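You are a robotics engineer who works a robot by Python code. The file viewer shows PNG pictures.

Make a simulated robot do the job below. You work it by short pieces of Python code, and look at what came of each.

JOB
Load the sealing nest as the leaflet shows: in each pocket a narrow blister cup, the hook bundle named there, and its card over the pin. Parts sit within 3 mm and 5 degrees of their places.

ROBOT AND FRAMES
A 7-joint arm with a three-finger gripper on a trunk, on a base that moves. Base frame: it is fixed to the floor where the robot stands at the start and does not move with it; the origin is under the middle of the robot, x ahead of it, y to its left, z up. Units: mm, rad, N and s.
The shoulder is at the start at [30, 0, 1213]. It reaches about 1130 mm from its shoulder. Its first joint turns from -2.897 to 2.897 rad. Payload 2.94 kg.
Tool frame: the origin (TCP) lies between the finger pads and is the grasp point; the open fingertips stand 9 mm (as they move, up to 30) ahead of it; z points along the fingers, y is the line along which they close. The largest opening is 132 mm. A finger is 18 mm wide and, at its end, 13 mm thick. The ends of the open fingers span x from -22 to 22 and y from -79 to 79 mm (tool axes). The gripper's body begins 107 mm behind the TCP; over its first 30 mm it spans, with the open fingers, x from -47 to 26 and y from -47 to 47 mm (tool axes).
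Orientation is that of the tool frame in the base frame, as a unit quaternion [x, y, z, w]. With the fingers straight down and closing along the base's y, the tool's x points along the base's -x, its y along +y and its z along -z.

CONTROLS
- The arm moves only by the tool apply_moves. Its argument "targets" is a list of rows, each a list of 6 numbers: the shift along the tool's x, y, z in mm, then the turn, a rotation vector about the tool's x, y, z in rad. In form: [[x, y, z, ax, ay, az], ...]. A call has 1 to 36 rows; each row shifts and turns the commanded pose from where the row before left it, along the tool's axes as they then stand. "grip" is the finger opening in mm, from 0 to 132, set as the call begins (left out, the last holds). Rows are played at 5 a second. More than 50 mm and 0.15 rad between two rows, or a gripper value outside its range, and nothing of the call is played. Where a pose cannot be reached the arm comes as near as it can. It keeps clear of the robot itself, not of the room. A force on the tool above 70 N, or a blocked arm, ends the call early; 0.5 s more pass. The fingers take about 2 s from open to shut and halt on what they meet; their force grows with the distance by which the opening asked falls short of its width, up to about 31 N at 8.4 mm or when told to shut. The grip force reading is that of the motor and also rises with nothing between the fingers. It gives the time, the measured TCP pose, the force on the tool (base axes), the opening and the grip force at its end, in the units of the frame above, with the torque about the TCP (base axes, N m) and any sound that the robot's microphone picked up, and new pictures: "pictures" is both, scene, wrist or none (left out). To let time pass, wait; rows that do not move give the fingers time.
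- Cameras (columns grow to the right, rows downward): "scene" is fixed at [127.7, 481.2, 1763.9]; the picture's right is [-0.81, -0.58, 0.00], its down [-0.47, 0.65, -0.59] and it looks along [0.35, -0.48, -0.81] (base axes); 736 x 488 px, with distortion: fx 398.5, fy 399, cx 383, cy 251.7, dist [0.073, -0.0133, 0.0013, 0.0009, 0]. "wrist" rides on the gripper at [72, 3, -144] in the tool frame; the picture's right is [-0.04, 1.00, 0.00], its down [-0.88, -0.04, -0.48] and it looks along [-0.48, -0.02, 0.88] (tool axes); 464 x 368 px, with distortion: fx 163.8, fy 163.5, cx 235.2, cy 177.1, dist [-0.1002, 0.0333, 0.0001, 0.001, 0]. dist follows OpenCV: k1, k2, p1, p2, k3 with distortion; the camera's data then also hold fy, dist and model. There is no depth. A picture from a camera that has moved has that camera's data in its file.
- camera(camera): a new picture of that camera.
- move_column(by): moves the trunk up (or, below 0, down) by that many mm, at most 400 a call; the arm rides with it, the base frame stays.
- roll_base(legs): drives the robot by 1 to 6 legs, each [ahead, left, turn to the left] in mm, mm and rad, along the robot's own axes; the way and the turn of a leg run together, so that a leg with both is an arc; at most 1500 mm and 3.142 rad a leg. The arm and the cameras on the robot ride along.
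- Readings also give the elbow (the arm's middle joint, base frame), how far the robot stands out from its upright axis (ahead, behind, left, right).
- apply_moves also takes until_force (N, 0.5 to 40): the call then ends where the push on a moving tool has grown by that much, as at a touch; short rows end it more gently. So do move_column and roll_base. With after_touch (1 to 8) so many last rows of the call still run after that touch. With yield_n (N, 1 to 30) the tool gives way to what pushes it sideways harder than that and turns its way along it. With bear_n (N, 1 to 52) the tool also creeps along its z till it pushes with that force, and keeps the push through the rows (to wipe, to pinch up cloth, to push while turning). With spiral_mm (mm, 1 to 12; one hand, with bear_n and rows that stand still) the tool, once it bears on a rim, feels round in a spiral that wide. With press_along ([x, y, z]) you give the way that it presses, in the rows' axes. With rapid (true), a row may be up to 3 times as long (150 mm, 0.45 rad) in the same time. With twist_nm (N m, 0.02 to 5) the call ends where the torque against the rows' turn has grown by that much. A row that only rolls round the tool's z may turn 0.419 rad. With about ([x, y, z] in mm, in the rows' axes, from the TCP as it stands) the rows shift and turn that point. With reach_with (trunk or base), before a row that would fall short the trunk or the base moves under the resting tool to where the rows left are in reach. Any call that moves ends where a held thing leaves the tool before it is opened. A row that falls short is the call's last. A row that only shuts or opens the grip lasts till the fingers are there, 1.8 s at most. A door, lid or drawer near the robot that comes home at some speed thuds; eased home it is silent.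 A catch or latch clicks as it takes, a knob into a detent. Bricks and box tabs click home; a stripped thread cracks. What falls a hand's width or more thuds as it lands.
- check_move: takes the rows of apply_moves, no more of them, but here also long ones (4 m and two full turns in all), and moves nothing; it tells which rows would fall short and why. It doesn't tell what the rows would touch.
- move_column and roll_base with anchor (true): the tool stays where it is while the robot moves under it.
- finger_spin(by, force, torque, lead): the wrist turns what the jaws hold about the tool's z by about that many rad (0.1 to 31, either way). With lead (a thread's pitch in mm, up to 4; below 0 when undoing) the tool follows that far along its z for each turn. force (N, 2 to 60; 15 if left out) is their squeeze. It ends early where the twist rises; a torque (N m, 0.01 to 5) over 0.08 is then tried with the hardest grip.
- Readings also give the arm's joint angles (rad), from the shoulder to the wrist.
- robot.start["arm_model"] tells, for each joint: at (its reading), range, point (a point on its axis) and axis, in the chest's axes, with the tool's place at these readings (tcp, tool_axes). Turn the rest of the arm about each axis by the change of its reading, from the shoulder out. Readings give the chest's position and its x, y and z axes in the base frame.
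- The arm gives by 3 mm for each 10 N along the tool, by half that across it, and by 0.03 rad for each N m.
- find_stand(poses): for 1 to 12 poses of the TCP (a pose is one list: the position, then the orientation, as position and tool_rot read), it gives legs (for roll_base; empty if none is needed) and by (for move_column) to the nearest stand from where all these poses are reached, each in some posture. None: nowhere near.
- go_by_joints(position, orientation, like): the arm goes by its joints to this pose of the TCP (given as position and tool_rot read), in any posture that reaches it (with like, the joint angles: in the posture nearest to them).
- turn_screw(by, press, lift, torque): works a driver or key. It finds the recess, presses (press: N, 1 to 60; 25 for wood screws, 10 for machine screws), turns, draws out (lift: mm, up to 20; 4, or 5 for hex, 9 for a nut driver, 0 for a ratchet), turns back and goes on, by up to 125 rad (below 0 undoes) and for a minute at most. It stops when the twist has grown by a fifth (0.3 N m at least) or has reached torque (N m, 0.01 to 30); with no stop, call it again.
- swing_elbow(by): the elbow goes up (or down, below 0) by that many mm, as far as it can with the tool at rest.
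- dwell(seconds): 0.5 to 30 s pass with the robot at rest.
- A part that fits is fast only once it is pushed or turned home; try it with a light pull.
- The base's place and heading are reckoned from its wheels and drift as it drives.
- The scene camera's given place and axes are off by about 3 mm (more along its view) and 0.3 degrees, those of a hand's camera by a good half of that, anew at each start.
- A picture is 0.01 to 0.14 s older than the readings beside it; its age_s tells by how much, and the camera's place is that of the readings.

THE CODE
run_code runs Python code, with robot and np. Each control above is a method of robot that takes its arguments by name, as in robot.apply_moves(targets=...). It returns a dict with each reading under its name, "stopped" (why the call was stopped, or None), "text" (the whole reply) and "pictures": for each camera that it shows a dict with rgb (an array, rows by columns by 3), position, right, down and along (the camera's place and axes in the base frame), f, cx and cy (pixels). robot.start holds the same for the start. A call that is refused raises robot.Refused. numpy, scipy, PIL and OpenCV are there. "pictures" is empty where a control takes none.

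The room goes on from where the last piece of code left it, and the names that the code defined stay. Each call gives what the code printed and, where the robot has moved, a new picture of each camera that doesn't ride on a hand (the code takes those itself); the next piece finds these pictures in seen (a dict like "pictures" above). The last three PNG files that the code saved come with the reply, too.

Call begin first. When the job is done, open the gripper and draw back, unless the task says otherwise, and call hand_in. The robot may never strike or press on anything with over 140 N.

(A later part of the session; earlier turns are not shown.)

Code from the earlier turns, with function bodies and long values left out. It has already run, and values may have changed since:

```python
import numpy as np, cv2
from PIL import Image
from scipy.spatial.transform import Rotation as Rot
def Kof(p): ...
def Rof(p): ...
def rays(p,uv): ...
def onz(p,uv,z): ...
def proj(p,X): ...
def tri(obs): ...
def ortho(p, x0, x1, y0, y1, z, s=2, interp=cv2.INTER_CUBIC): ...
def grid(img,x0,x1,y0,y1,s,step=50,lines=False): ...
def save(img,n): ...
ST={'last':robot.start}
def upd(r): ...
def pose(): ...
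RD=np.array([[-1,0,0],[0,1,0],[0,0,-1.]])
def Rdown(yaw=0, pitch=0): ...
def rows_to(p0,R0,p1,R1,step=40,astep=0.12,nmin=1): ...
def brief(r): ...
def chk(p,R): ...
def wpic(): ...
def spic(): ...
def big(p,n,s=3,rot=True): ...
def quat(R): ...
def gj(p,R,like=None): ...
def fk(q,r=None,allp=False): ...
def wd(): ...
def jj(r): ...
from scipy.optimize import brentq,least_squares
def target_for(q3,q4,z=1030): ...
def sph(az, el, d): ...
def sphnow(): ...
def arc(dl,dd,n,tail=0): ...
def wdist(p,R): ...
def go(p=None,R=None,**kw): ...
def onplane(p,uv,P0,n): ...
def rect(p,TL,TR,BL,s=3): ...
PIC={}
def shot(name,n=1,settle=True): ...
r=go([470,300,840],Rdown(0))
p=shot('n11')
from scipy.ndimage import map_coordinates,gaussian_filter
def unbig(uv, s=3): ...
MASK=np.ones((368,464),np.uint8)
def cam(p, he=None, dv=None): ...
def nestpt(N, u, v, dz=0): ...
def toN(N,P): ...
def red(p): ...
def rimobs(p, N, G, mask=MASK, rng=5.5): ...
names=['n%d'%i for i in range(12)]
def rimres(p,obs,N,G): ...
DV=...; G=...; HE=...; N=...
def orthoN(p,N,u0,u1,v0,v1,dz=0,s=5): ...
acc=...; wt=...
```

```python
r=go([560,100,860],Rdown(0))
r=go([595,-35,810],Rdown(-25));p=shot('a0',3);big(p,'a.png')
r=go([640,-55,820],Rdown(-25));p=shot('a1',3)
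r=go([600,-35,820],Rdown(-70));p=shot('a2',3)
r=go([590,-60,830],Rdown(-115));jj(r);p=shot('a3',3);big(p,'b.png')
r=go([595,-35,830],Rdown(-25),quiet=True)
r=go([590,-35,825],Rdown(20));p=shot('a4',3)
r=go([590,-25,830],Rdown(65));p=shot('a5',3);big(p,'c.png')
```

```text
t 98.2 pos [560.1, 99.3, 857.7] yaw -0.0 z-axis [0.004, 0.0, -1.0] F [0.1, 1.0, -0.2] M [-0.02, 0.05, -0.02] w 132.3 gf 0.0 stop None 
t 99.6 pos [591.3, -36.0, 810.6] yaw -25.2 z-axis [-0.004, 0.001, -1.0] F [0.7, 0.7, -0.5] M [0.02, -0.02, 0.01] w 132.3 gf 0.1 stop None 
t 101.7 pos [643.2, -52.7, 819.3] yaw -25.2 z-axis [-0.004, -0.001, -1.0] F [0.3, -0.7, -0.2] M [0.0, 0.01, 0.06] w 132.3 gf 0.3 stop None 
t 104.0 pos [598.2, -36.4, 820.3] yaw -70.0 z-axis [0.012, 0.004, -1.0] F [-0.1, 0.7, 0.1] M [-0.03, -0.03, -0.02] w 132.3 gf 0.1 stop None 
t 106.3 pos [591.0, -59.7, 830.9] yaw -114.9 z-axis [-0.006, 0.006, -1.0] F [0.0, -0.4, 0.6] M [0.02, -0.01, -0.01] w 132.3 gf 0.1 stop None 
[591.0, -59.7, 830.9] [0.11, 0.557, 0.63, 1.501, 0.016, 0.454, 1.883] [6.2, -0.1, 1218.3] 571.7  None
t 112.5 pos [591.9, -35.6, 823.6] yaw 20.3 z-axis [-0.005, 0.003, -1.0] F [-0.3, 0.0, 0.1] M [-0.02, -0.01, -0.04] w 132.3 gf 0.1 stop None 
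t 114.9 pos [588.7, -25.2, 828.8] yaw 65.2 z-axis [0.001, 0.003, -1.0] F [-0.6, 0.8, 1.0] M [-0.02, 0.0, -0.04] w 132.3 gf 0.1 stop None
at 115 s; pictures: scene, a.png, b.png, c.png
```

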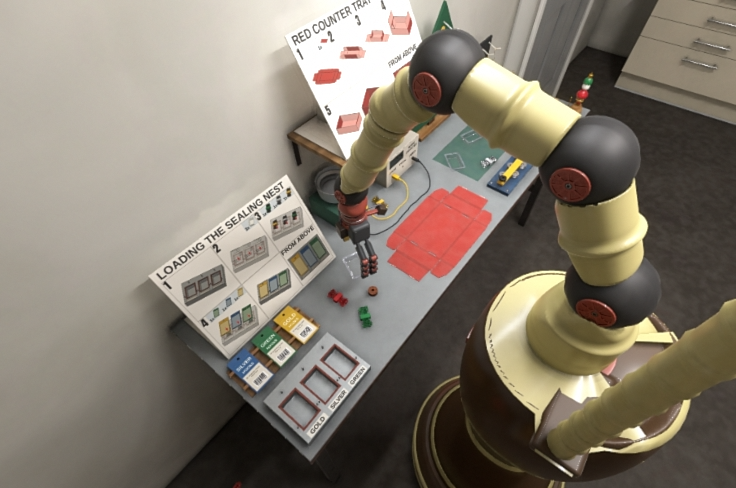

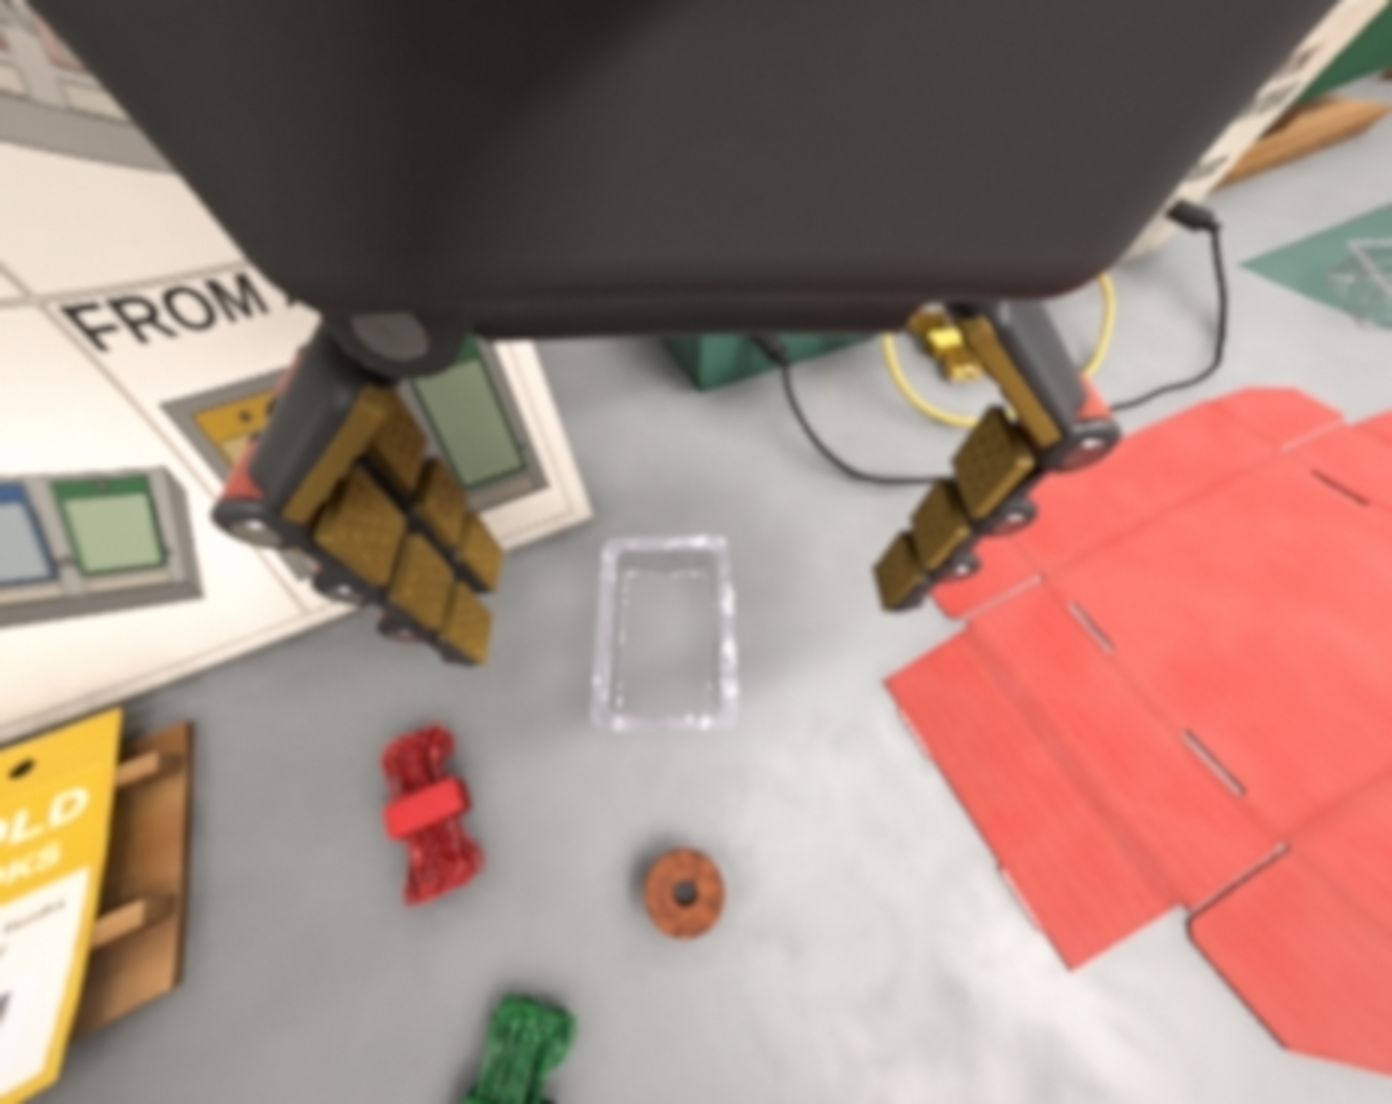

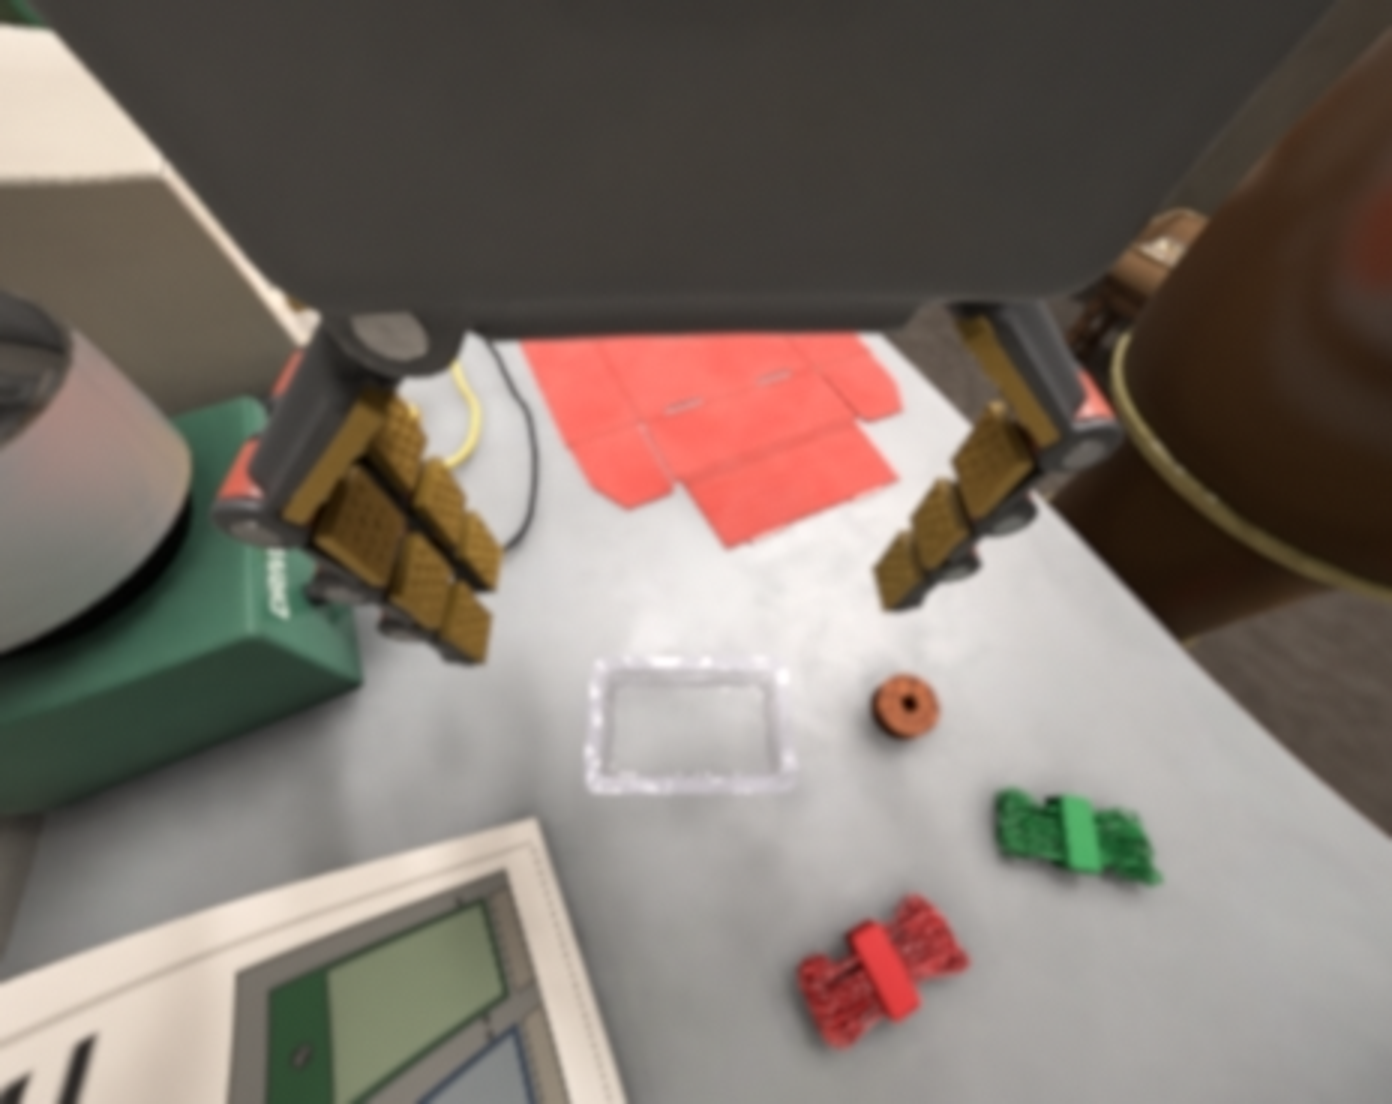

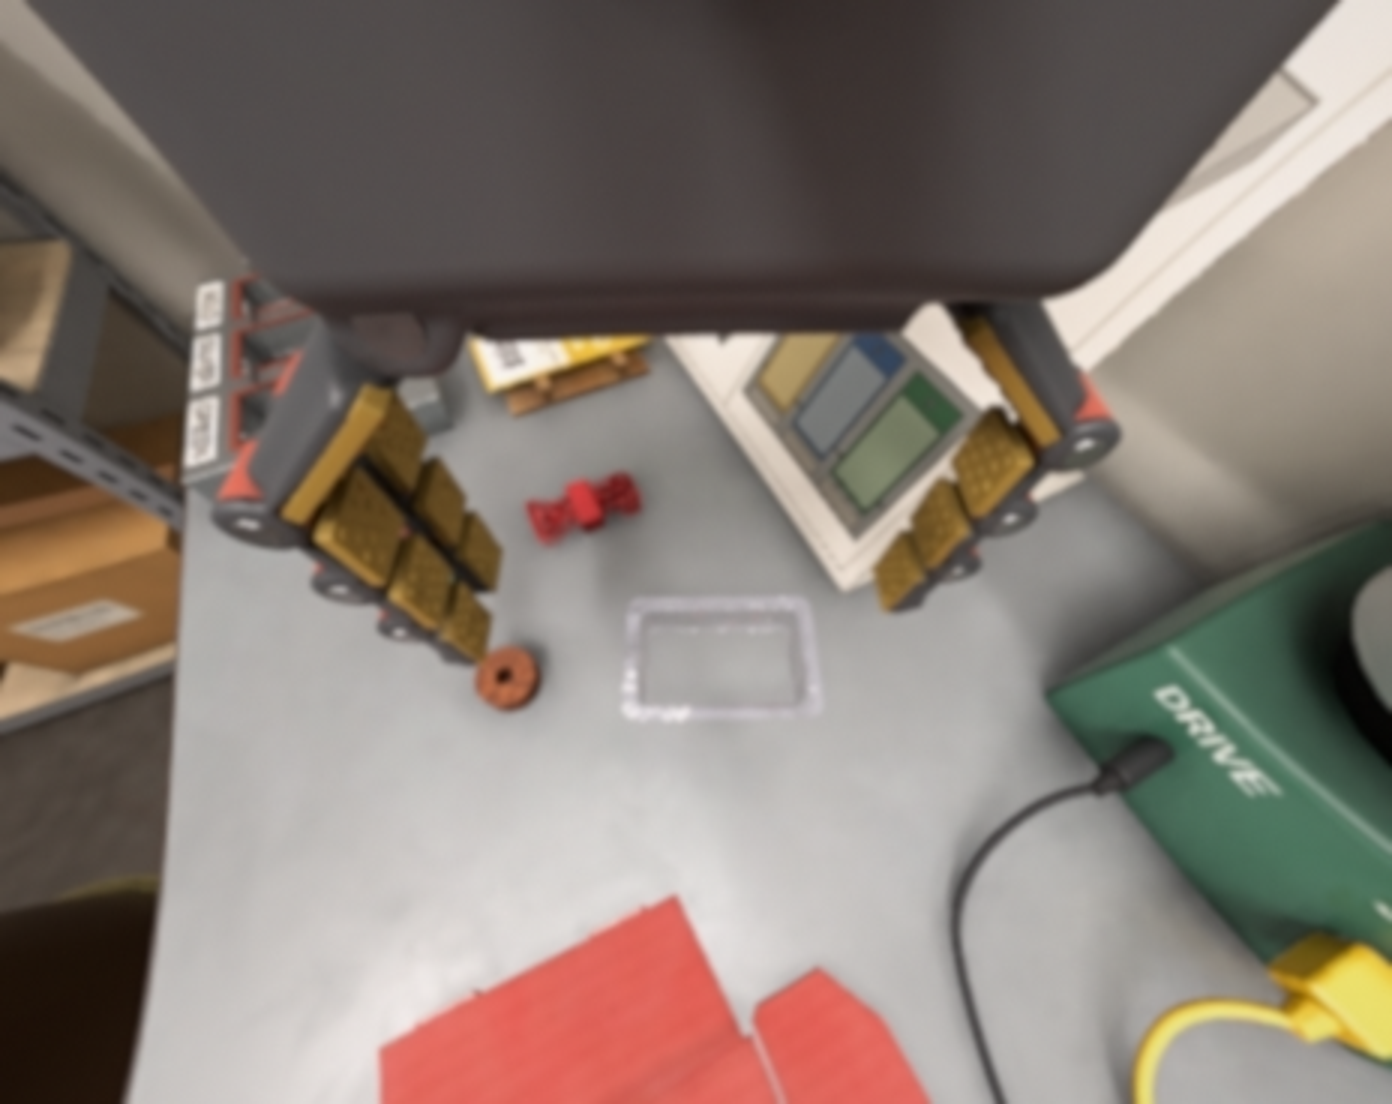

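```python
c=lambda n:cam(PIC[n])
cor=[[('a0',(600,538)),('a3',(585,797)),('a5',(811,596))],[('a0',(730,534)),('a3',(594,655)),('a5',(825,718))],[('a0',(742,728)),('a3',(790,653)),('a5',(620,720))],[('a0',(588,731)),('a3',(800,793)),('a5',(626,597))]]
XS=[]
for cc in cor:
    X,e=tri([(c(n),unbig(uv)[0]) for n,uv in cc]);print(X,e);XS.append(X)
XS=np.array(XS);print(XS.mean(0),[np.linalg.norm(XS[i]-XS[(i+1)%4]) for i in range(4)])
d=XS[0]+XS[1]-XS[2]-XS[3];CA=np.r_[XS.mean(0),np.arctan2(d[1],d[0])];print(np.degrees(CA[3]))
def stack(ns,C,u=60,v=45,s=5,dz=0,stretch=True):
    ims=[orthoN(cam(PIC[n]) if isinstance(n,str) else n,C,-u,u,-v,v,dz,s) for n in ns]
    acc=sum(i*m[...,None].astype(float) for i,m in ims)/np.maximum(sum(m for i,m in ims),1)[...,None]
    out=[]
    for i in [i for i,m in ims]+[acc]:
        i=i.astype(float)
        if stretch:
            lo,hi=np.percentile(i,[3,99.7]);i=(i-lo)/(hi-lo)*255
        out.append(grid(np.clip(i,0,255).astype(np.uint8),-u,u,-v,v,s,10))
    return out
def tile(ims,nc=4):
    ims=list(ims)
    while len(ims)%nc: ims.append(np.zeros_like(ims[0]))
    return np.vstack([np.hstack(ims[i:i+nc]) for i in range(0,len(ims),nc)])
save(tile(stack(['a%d'%i for i in range(6)],CA)),'a.png')
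# table height from the red blank's corner
print(tri([(c('a0'),unbig((885,682))[0]),(c('a3'),unbig((729,549))[0]),(c('a5'),unbig((677,894))[0])]))
```

```text
[656.83 -25.47 756.49] [[-0.5, 0.2], [0.7, -0.3], [0.7, 0.2]]
[629.24 -78.97 759.04] [[-0.0, -0.1], [0.0, 0.1], [-0.1, 0.1]]
[550.22 -39.08 760.67] [[-0.3, -0.3], [0.0, 0.0], [-0.2, 0.2]]
[577.04  13.76 758.08] [[-0.2, -0.1], [-0.7, -0.2], [-0.6, -0.0]]
[603.33 -32.44 758.57] [np.float64(60.25092930354152), np.float64(88.52728541359018), np.float64(59.3135121630055), np.float64(88.92919354310746)]
-26.48401678967194
(array([ 540.03, -110.36,  738.14]), [[0.1, 0.1], [0.4, 0.1], [0.6, 0.0]])
at 115 s; pictures: a.png
```

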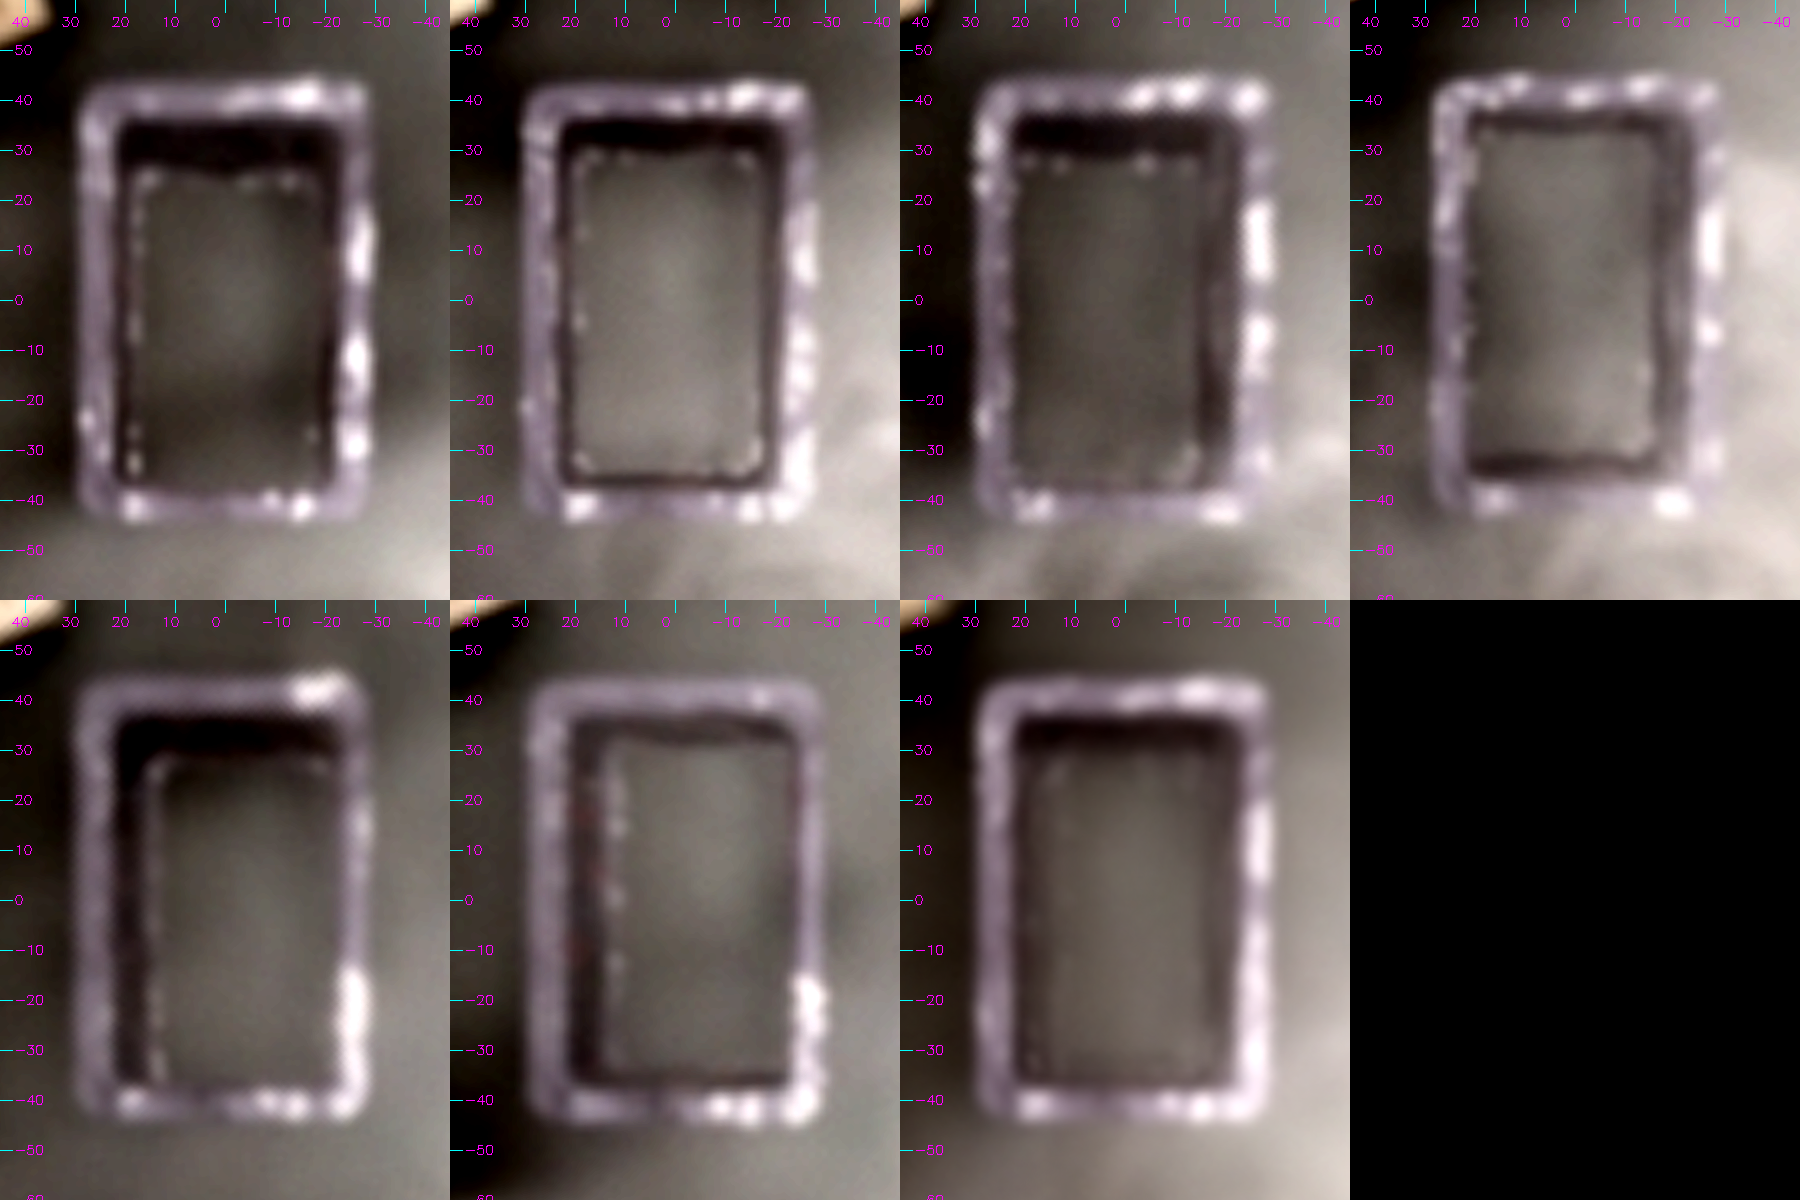

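```python
def grip(w,n=1):
    r=upd(robot.apply_moves(targets=[[0]*6]*n,grip=float(w)));brief(r);return r
r=go([560,-30,850],Rdown(0))
r=go([420,-10,800],Rdown(0));jj(r)
ims=[]
for wv in (80,57,28):
    grip(wv,3);p=shot('g%d'%wv,2)
    ims.append(np.array(Image.fromarray(np.ascontiguousarray(p['rgb'][::-1,::-1][90:260,110:350])).resize((960,680),Image.BICUBIC)))
save(tile(ims,2),'a.png')
s=spic();uv=proj(s,pose()[0])[0].astype(int)
Image.fromarray(s['rgb'][uv[1]-70:uv[1]+30,uv[0]-50:uv[0]+50]).resize((800,800),Image.BICUBIC).save('b.png')
```

```text
t 117.7 pos [559.8, -30.1, 850.0] yaw -0.2 z-axis [0.004, -0.004, -1.0] F [0.5, -0.4, 0.3] M [0.01, -0.01, 0.01] w 132.3 gf 0.0 stop None 
t 119.1 pos [420.6, -10.6, 799.9] yaw -0.1 z-axis [0.0, 0.002, -1.0] F [-0.4, 0.5, -0.2] M [0.01, 0.02, -0.01] w 132.3 gf 0.1 stop None 
[420.6, -10.6, 799.9] [0.033, 0.323, 0.848, 1.845, 0.035, 0.12, -0.068] [4.7, 1.3, 1212.4] 411.9  None
t 120.6 pos [420.7, -10.5, 800.3] yaw -0.1 z-axis [-0.004, 0.0, -1.0] F [0.5, 0.5, -0.2] M [-0.01, -0.01, 0.01] w 79.7 gf 0.1 stop None 
t 122.5 pos [420.7, -10.4, 799.9] yaw -0.1 z-axis [-0.004, -0.002, -1.0] F [0.1, 0.3, 0.3] M [0.0, 0.0, -0.01] w 56.6 gf 0.0 stop None 
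t 124.6 pos [420.8, -10.3, 800.4] yaw -0.1 z-axis [-0.006, -0.002, -1.0] F [0.4, -1.2, 0.1] M [0.01, -0.01, -0.03] w 28.2 gf 0.0 stop None
at 125 s; pictures: scene, a.png, b.png
```

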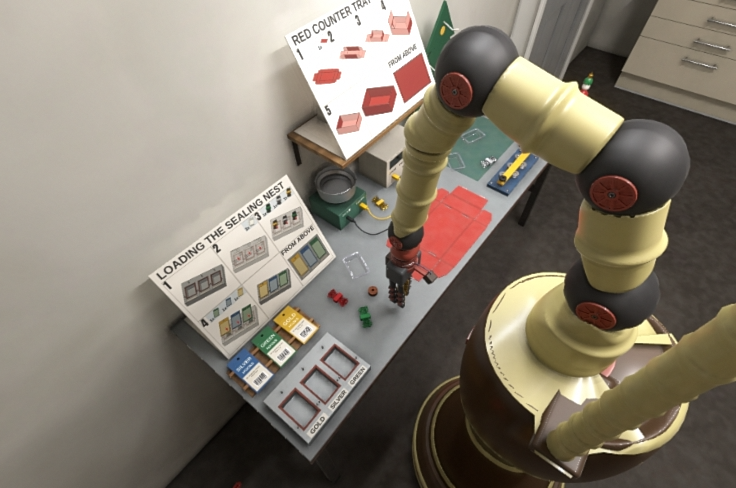

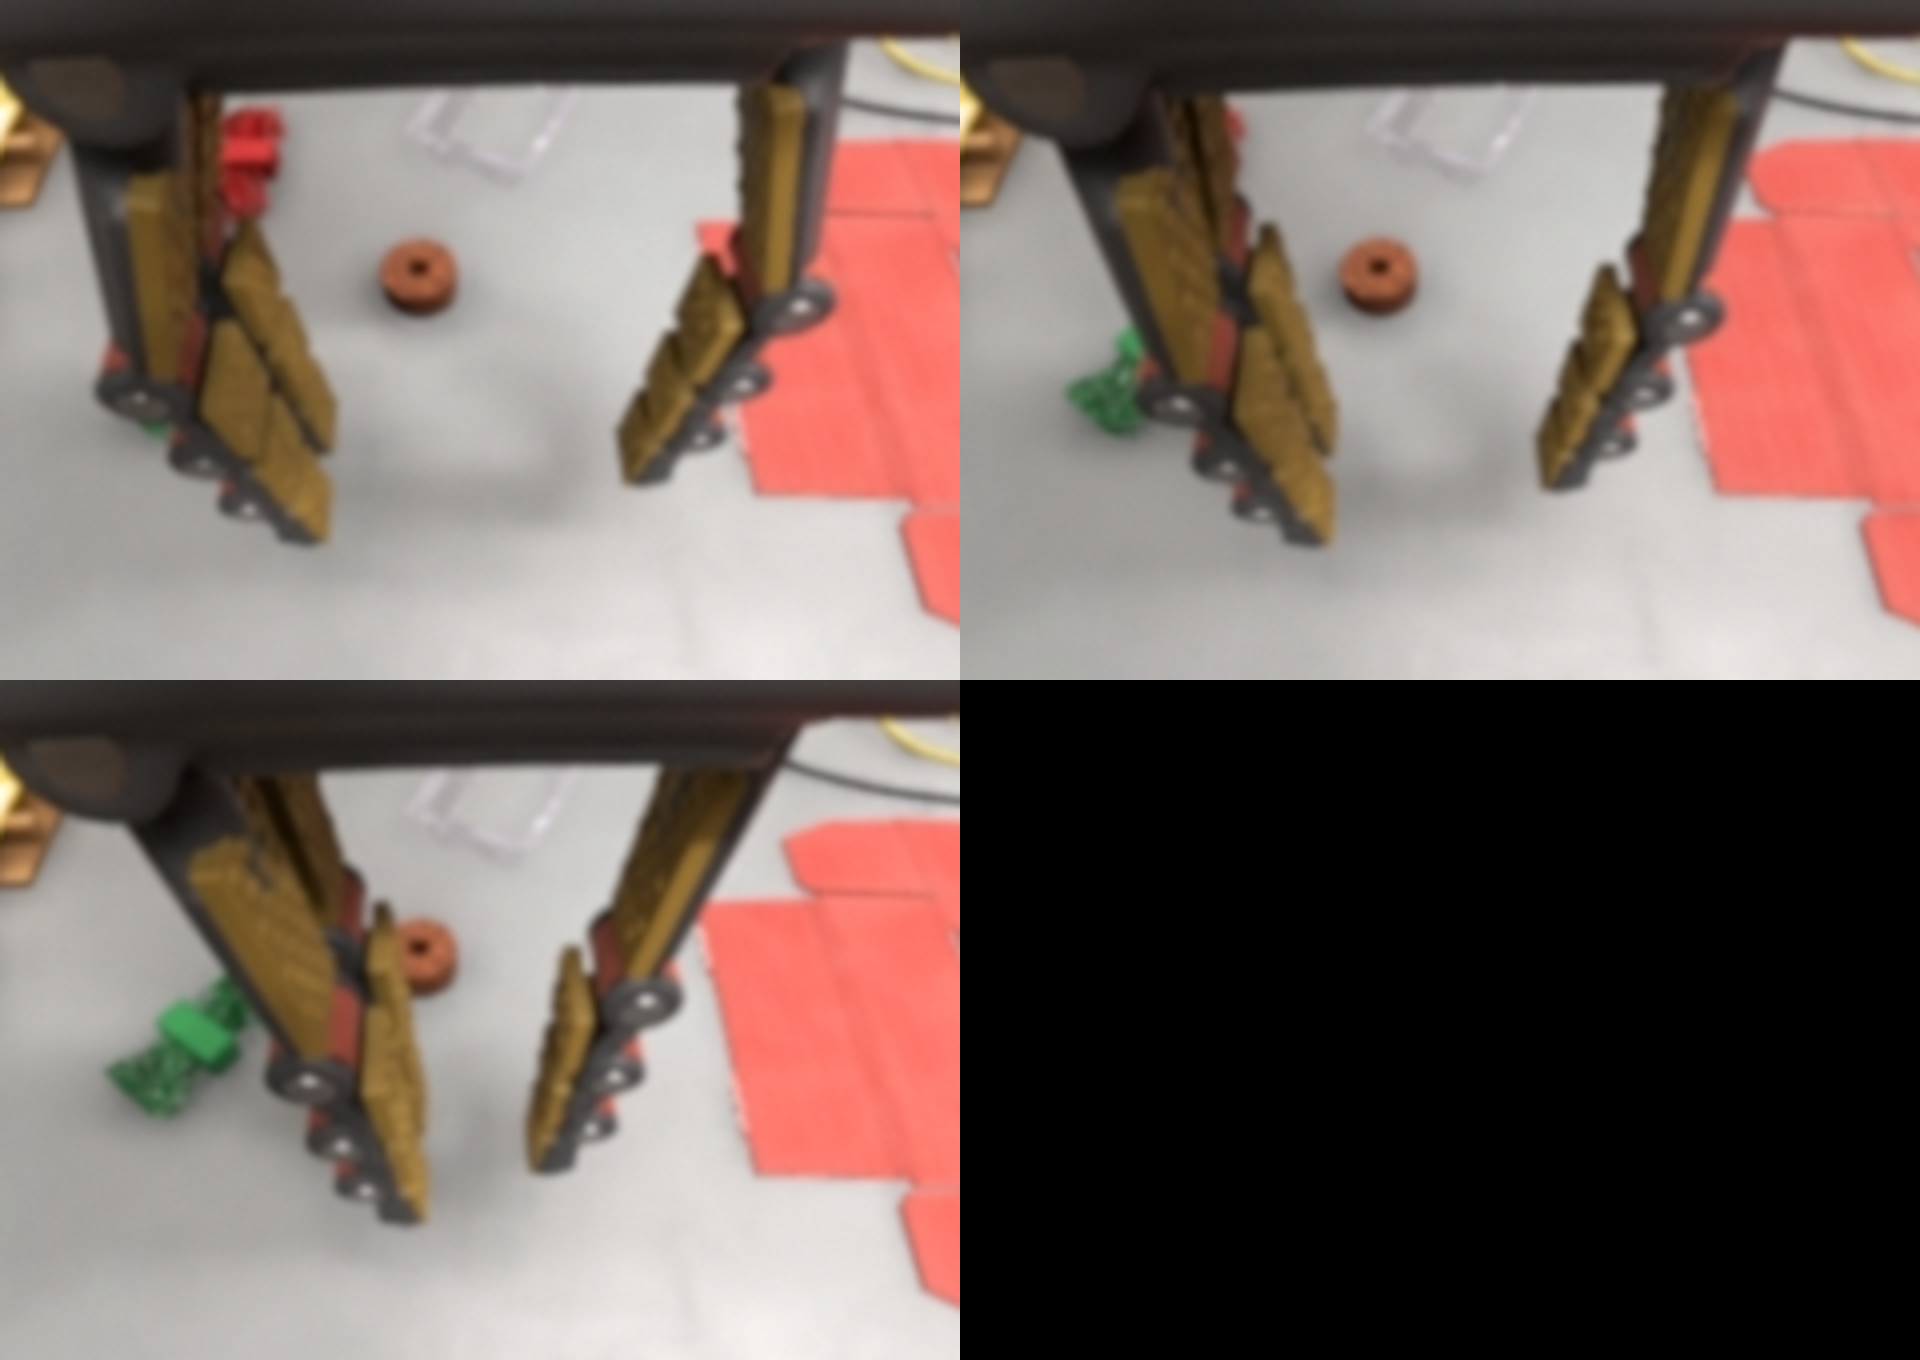

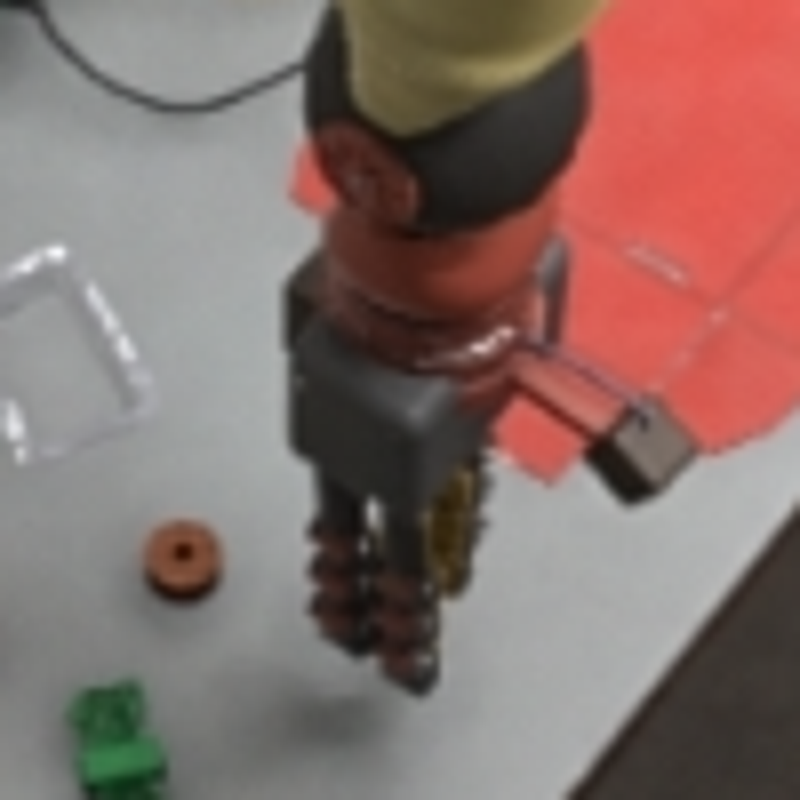

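```python
r=go([450,-20,950],Rdown(0))
r=upd(robot.move_column(by=-110));jj(r)
r=go([440,-20,785],Rdown(0));jj(r)
def touch(z,F=3,step=2,**kw):
    p0,R0=pose()
    rows=rows_to(p0,R0,np.array([p0[0],p0[1],z]),R0,step)
    r=upd(robot.apply_moves(targets=rows,until_force=F,**kw));brief(r);return r
r=touch(755)
r=upd(robot.dwell(seconds=0.6));print(r['position'],r['mean force'])
go(pose()[0]+[0,0,10]);grip(57,3)
r=touch(755)
r=upd(robot.dwell(seconds=0.6));print(r['position'],r['mean force'])
go(pose()[0]+[0,0,10]);grip(70,3)
r=touch(755)
r=upd(robot.dwell(seconds=0.6));print(r['position'],r['mean force'])
go(pose()[0]+[0,0,50])
```

```text
t 126.4 pos [449.9, -17.4, 950.1] yaw 0.3 z-axis [0.006, 0.002, -1.0] F [0.4, 0.3, 0.8] M [0.0, 0.06, -0.02] w 28.2 gf 0.1 stop None 
[450.1, -19.2, 839.7] [0.049, 0.073, 0.674, 1.946, 0.007, 0.443, -0.059] [3.9, 1.1, 1104.6] 415.2  None
t 129.2 pos [440.0, -20.5, 784.7] yaw 0.2 z-axis [0.002, 0.002, -1.0] F [-0.4, 0.4, 0.5] M [0.01, 0.01, 0.02] w 28.2 gf 0.1 stop None 
[440.0, -20.5, 784.7] [0.054, 0.154, 0.744, 1.922, 0.009, 0.318, -0.066] [4.9, 0.1, 1104.3] 408.1  None
t 131.5 pos [439.7, -19.8, 767.9] yaw 0.2 z-axis [0.002, 0.002, -1.0] F [0.4, -1.0, 1.5] M [-0.04, 0.03, 0.02] w 28.2 gf 0.1 stop stopped in row 9: the force on the tool changed by as much as was asked; the commanded pose now lies on the row's line, as far along as the tool got 
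[439.6, -19.8, 767.9] [-0.12, 0.43, 1.82]
t 132.8 pos [438.6, -18.1, 777.4] yaw 0.2 z-axis [0.004, 0.002, -1.0] F [0.0, -0.5, 0.0] M [0.02, 0.01, -0.03] w 28.2 gf 0.2 stop None 
t 134.1 pos [438.8, -18.1, 777.8] yaw 0.2 z-axis [0.002, 0.002, -1.0] F [0.2, 0.4, 0.5] M [-0.03, -0.01, 0.0] w 56.9 gf 0.0 stop None 
t 136.1 pos [438.9, -19.4, 768.5] yaw 0.2 z-axis [0.002, 0.0, -1.0] F [-0.6, 1.7, 1.5] M [0.02, 0.04, -0.02] w 56.9 gf 0.1 stop stopped in row 7: the force on the tool changed by as much as was asked; the commanded pose now lies on the row's line, as far along as the tool got 
[438.9, -19.4, 768.5] [0.32, 0.18, 1.77]
t 137.3 pos [439.6, -20.2, 777.6] yaw 0.2 z-axis [0.004, 0.0, -1.0] F [-0.3, -0.1, 1.2] M [0.0, 0.0, -0.01] w 56.9 gf 0.1 stop None 
t 138.4 pos [439.9, -20.2, 777.6] yaw 0.2 z-axis [0.002, 0.0, -1.0] F [-0.1, -0.3, 0.3] M [0.01, -0.02, -0.02] w 70.2 gf 0.1 stop None 
t 140.4 pos [440.3, -20.3, 767.2] yaw 0.2 z-axis [0.0, 0.0, -1.0] F [-0.1, -0.2, 2.8] M [0.0, 0.03, 0.02] w 70.2 gf 0.1 stop stopped in row 8: the force on the tool changed by as much as was asked; the commanded pose now lies on the row's line, as far along as the tool got 
[440.3, -20.3, 767.2] [-0.22, -0.09, 1.56]
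t 141.9 pos [437.6, -20.1, 819.2] yaw 0.2 z-axis [0.002, 0.0, -1.0] F [0.2, -0.5, 0.6] M [0.01, 0.02, 0.0] w 70.2 gf 0.0 stop None
at 142 s; pictures: scene
```

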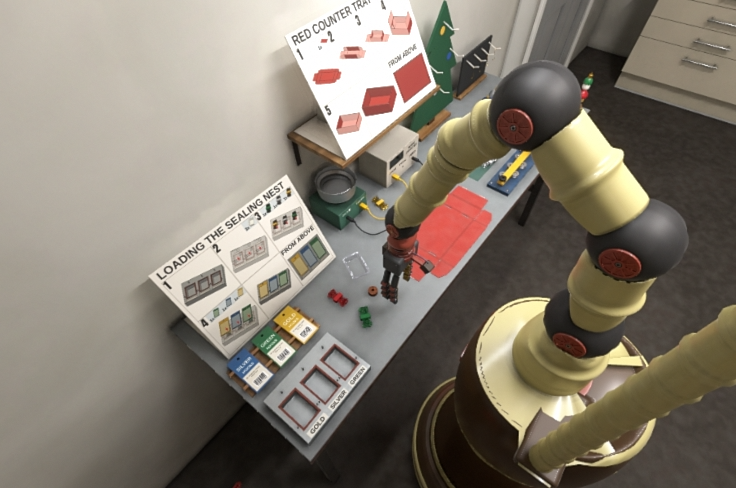

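```python
def fine(p,R,tol=0.7,atol=0.005,n=4,gain=0.9):
    p=np.array(p,float)
    for i in range(n):
        upd(robot.dwell(seconds=0.5));p0,R0=pose()
        e=p-p0;rv=Rot.from_matrix(R0.T@R).as_rotvec()
        if np.abs(e).max()<tol and np.linalg.norm(rv)<atol: break
        assert np.linalg.norm(e)<15
        r=upd(robot.apply_moves(targets=[[float(x) for x in np.r_[gain*R0.T@e,gain*rv]]]))
        if r['stopped']: print(r['text']);break
    brief(ST['last'])
def lil(p,mode):
    f=p['rgb'].astype(float)
    if mode=='lil': return 0.5*(f[...,0]+f[...,2])-f[...,1]
    if mode=='lum': return f.mean(-1)
    if mode=='blue': return f[...,2]
def flobs(p,C,mode='lil',mask=MASK,rng=6,hl=40.7,hw=25.7,sides=((0,1),(0,-1),(1,1),(1,-1))):
    Rm=gaussian_filter(lil(p,mode),0.5);out=[];t=np.linspace(-rng,rng,49)
    for ax,sg in sides:
        for a in (np.linspace(-14,14,3) if ax==0 else np.linspace(-28,28,5)):
            A,T=np.meshgrid(a+np.linspace(-6,6,9),t)
            P=nestpt(C,sg*hl+T,A) if ax==0 else nestpt(C,A,sg*hw+T)
            uv=proj(p,P.reshape(-1,3))
            if uv.min()<2 or uv[:,0].max()>p['rgb'].shape[1]-3 or uv[:,1].max()>p['rgb'].shape[0]-3: continue
            if mask is not None and map_coordinates(mask,uv[:,::-1].T,order=0).min()==0: continue
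            v=map_coordinates(Rm,uv[:,::-1].T,order=1).reshape(A.shape).mean(1)
            v=v-np.linspace(v[:4].mean(),v[-4:].mean(),len(v))
            wv=np.clip(v-0.4*v.max(),0,None)
            if wv.sum()<=0: continue
            uvm=uv.reshape(A.shape+(2,))[:,4]
            out.append((0,ax,sg,(wv@uvm)/wv.sum()))
    return out
def fitcup(ps,C,mode='lil',mask=MASK,fixz=False,size=None,verbose=True):
    C=np.array(C,float);hs=np.array([40.7,25.7]) if size is None else np.array(size)
    for it in range(3):
        O=[flobs(p,C,mode,mask,hl=hs[0],hw=hs[1]) for p in ps];z0=C[2]
        def f(x):
            r=[rimres(p,o,x[:4],[0,x[4],x[5]])/0.5 for p,o in zip(ps,O) if o]
            r.append([(x[2]-z0)*(100 if fixz else 0.01)])
            if size is not None: r.append((x[4:6]-size)*100)
            return np.concatenate(r)
        s=least_squares(f,np.r_[C,hs],loss='soft_l1',x_scale=[1,1,1,.02,1,1]);C=s.x[:4];hs=s.x[4:]
    if verbose: print('cup',C[:3],'yaw %.2f'%np.degrees(C[3]),'half',hs,'rms %.2f'%(np.std(s.fun)*.5),[len(o) for o in O])
    return C
CA=fitcup([c('a%d'%i) for i in range(6)],CA)
for i in range(6): fitcup([c('a%d'%i)],CA,fixz=True)
```

```text
cup [603.51 -32.13 758.48] yaw -26.79 half [40.81 25.91] rms 0.64 [16, 16, 16, 16, 16, 16]
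cup [603.07 -32.11 758.48] yaw -26.96 half [40.39 25.86] rms 0.16 [16]
cup [603.64 -30.34 758.48] yaw -27.54 half [40.54 25.53] rms 0.35 [16]
cup [603.7  -32.28 758.48] yaw -26.94 half [41.29 25.97] rms 0.21 [16]
cup [604.36 -33.36 758.48] yaw -26.42 half [40.57 25.57] rms 0.45 [16]
cup [603.87 -31.97 758.48] yaw -27.22 half [40.74 25.89] rms 0.17 [16]
cup [603.16 -32.33 758.48] yaw -26.50 half [41.11 26.25] rms 0.11 [16]
at 142 s; pictures: none, as the robot has not moved
```

```python
def crop(p,box=(90,270,110,350),s=4):
    im=np.ascontiguousarray(p['rgb'][::-1,::-1][box[0]:box[1],box[2]:box[3]])
    return np.array(Image.fromarray(im).resize((im.shape[1]*s,im.shape[0]*s),Image.BICUBIC))
def toolframe(p):
    # camera expressed so that the tool stands at the origin with Rdown(0): x forward(-tool x), y = tool y, z up (-tool z)
    q=cam(p);Q=RD@p['R'].T
    R=Q@Rof(q);o=Q@(q['position']-p['tcp'])
    q=dict(q);q['position']=o;q['right'],q['down'],q['along']=R.T;return q
tf=[toolframe(PIC[n]) for n in PIC]
print(np.mean([t['position'] for t in tf],0),np.std([t['position'] for t in tf],0))
TFo=np.mean([t['position'] for t in tf],0);TFR=Rot.from_matrix([Rof(t) for t in tf]).mean().as_matrix()
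def toolframe(p):
    q=dict(p);q['position']=TFo;q['right'],q['down'],q['along']=TFR.T;return q
CA[3]=np.radians(-26.9);Rg=Rdown(-26.9);pg=nestpt(CA,2,0)
go([pg[0],pg[1],825],Rg,grip=74)
go([pg[0],pg[1],800],Rg,step=10);fine([pg[0],pg[1],800],Rg)
p=shot('t',2);a=crop(p)
r=touch(784.5,F=3,step=3);fine([pg[0],pg[1],784.5],Rg)
p=shot('t',3);save(np.hstack([a,crop(p)]),'a.png')
save(tile(stack([toolframe(p)],np.array([0,0,-26,0.]),v=60),2),'b.png')
```

```text
[-71.36   3.34 143.19] [1.2  1.   1.13]
t 143.4 pos [606.1, -32.4, 824.2] yaw -27.3 z-axis [-0.003, -0.003, -1.0] F [-0.2, -0.5, -0.4] M [-0.01, -0.02, -0.02] w 73.8 gf 0.1 stop None 
t 144.4 pos [605.6, -35.6, 798.8] yaw -26.6 z-axis [0.002, 0.001, -1.0] F [-0.2, -0.5, 0.2] M [0.01, 0.01, 0.0] w 73.8 gf 0.0 stop None 
t 148.6 pos [605.4, -32.4, 799.7] yaw -27.2 z-axis [-0.007, -0.004, -1.0] F [-0.8, 0.4, 1.4] M [0.02, -0.01, 0.0] w 73.8 gf 0.0 stop None 
t 150.8 pos [605.8, -32.4, 784.7] yaw -27.2 z-axis [-0.006, -0.007, -1.0] F [-0.7, 0.4, 0.5] M [-0.01, -0.02, 0.02] w 73.8 gf 0.1 stop None 
t 155.1 pos [604.6, -33.3, 784.5] yaw -27.0 z-axis [0.002, -0.0, -1.0] F [1.0, 0.2, -0.5] M [0.01, -0.02, 0.01] w 73.8 gf 0.0 stop None
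at 156 s; pictures: scene, a.png, b.png
```

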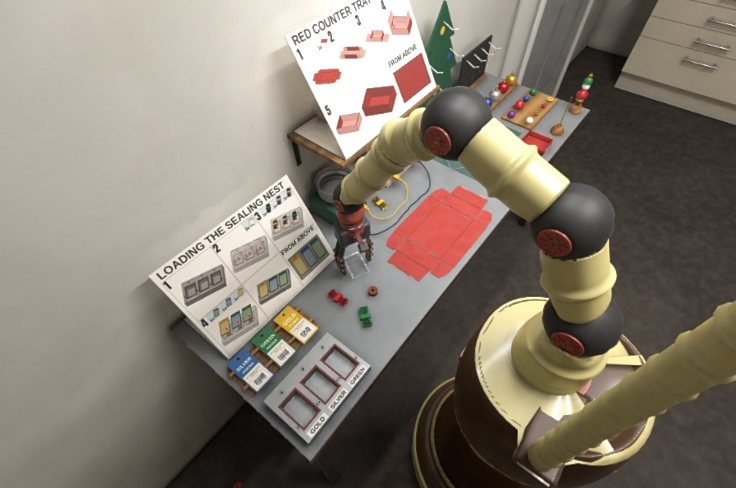

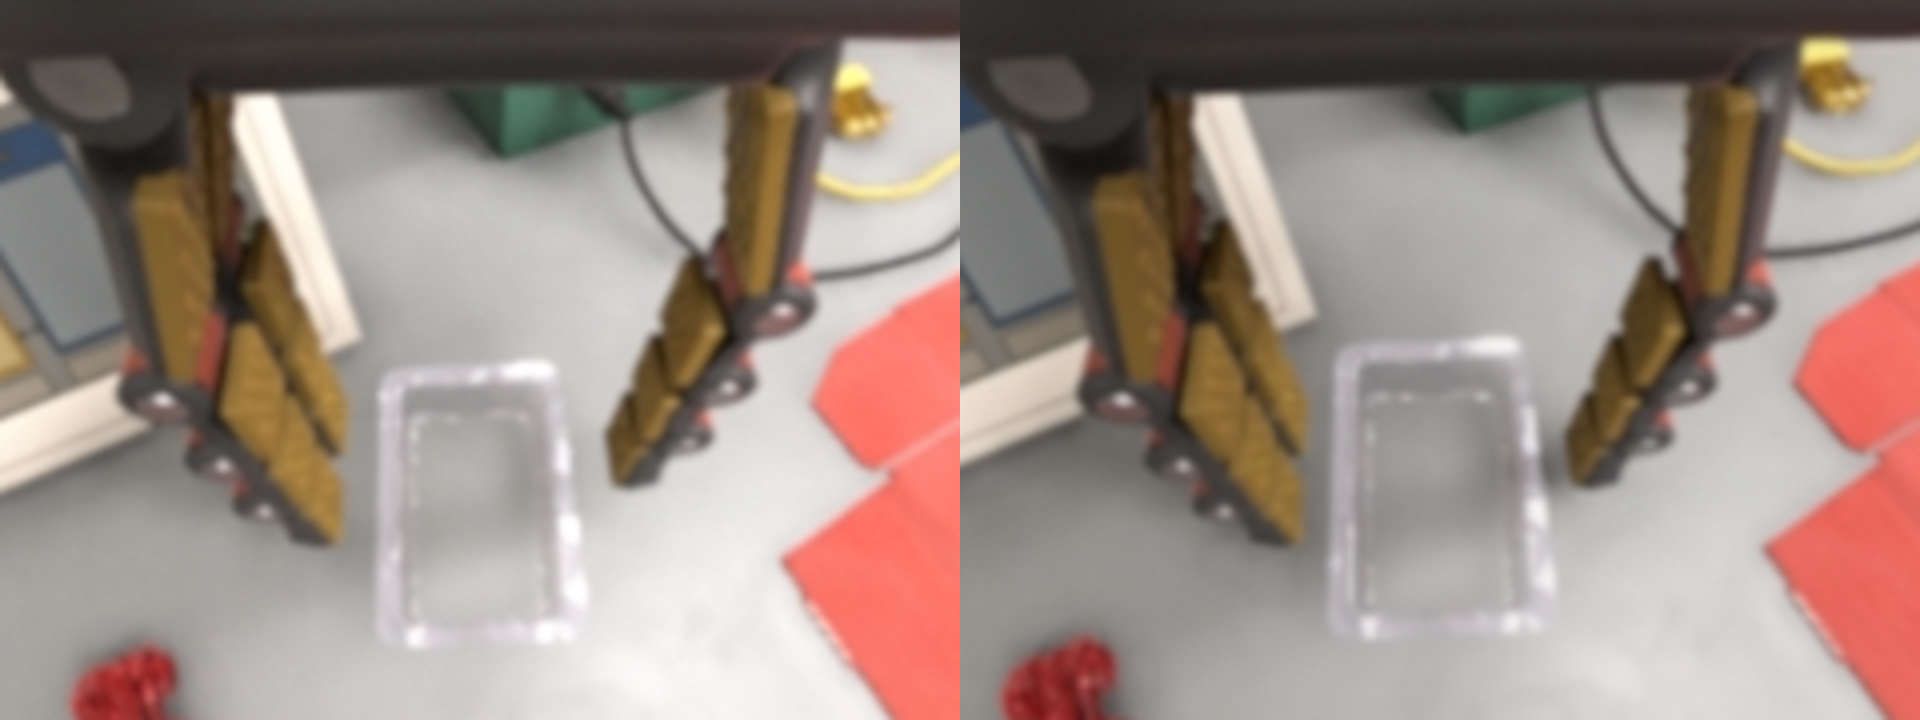

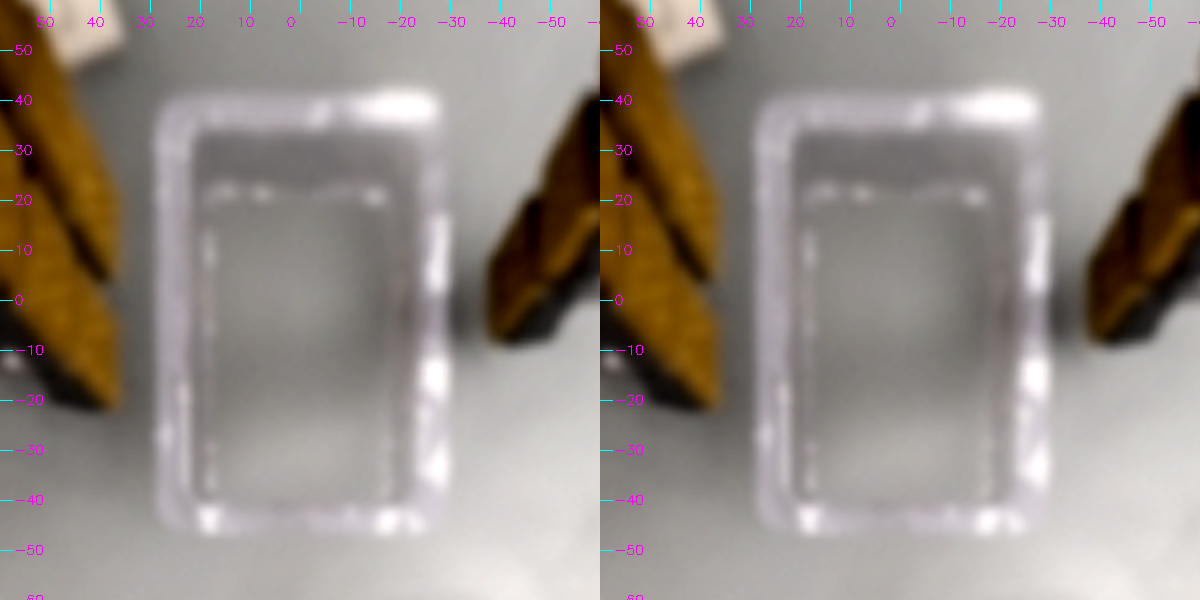

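```python
def rel(d,step=10,rot=(0,0,0),**kw):
    # shift by d in base axes, from the commanded pose; rot = rotation vector in base axes
    p0,R0=pose();R1=Rot.from_rotvec(rot).as_matrix()@R0
    rows=rows_to(p0,R0,p0+np.array(d,float),R1,step)
    r=upd(robot.apply_moves(targets=rows,**kw));brief(r)
    if 'out of reach' in r['text'] or (r['stopped'] and 'until_force' not in kw): print(r['text']);raise RuntimeError('short')
    return r
grip(60,2);grip(54,3)
p=shot('t',3);a=crop(p)
CT=fitcup([toolframe(p)],[-2,0,-26,0],mask=None,size=[40.8,25.9])
rel([0,0,30],step=6)
p=shot('t',3);save(np.hstack([a,crop(p)]),'a.png')
CT=fitcup([toolframe(p)],[-2,0,-26,0],mask=None,size=[40.8,25.9])
save(stack([toolframe(p)],np.array([0,0,-26,0.]),v=60)[0],'b.png')
```

```text
t 156.8 pos [604.8, -32.9, 785.1] yaw -27.0 z-axis [-0.0, -0.002, -1.0] F [0.1, 0.2, 0.5] M [0.01, -0.03, -0.01] w 59.8 gf 0.1 stop None 
t 158.0 pos [604.9, -32.1, 784.3] yaw -27.0 z-axis [-0.001, -0.004, -1.0] F [0.3, -0.6, 1.0] M [-0.01, -0.02, 0.01] w 55.0 gf 4.2 stop None 
cup [ -2.6   -0.42 -28.26] yaw 0.08 half [40.8 25.9] rms 0.25 [16]
t 159.9 pos [606.1, -32.6, 816.2] yaw -27.0 z-axis [-0.003, -0.003, -1.0] F [-0.1, -0.2, 0.3] M [-0.01, -0.02, 0.0] w 55.0 gf 5.0 stop None 
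cup [ -2.94  -0.3  -27.71] yaw -0.05 half [40.8 25.9] rms 0.43 [16]
at 160 s; pictures: scene, a.png, b.png
```

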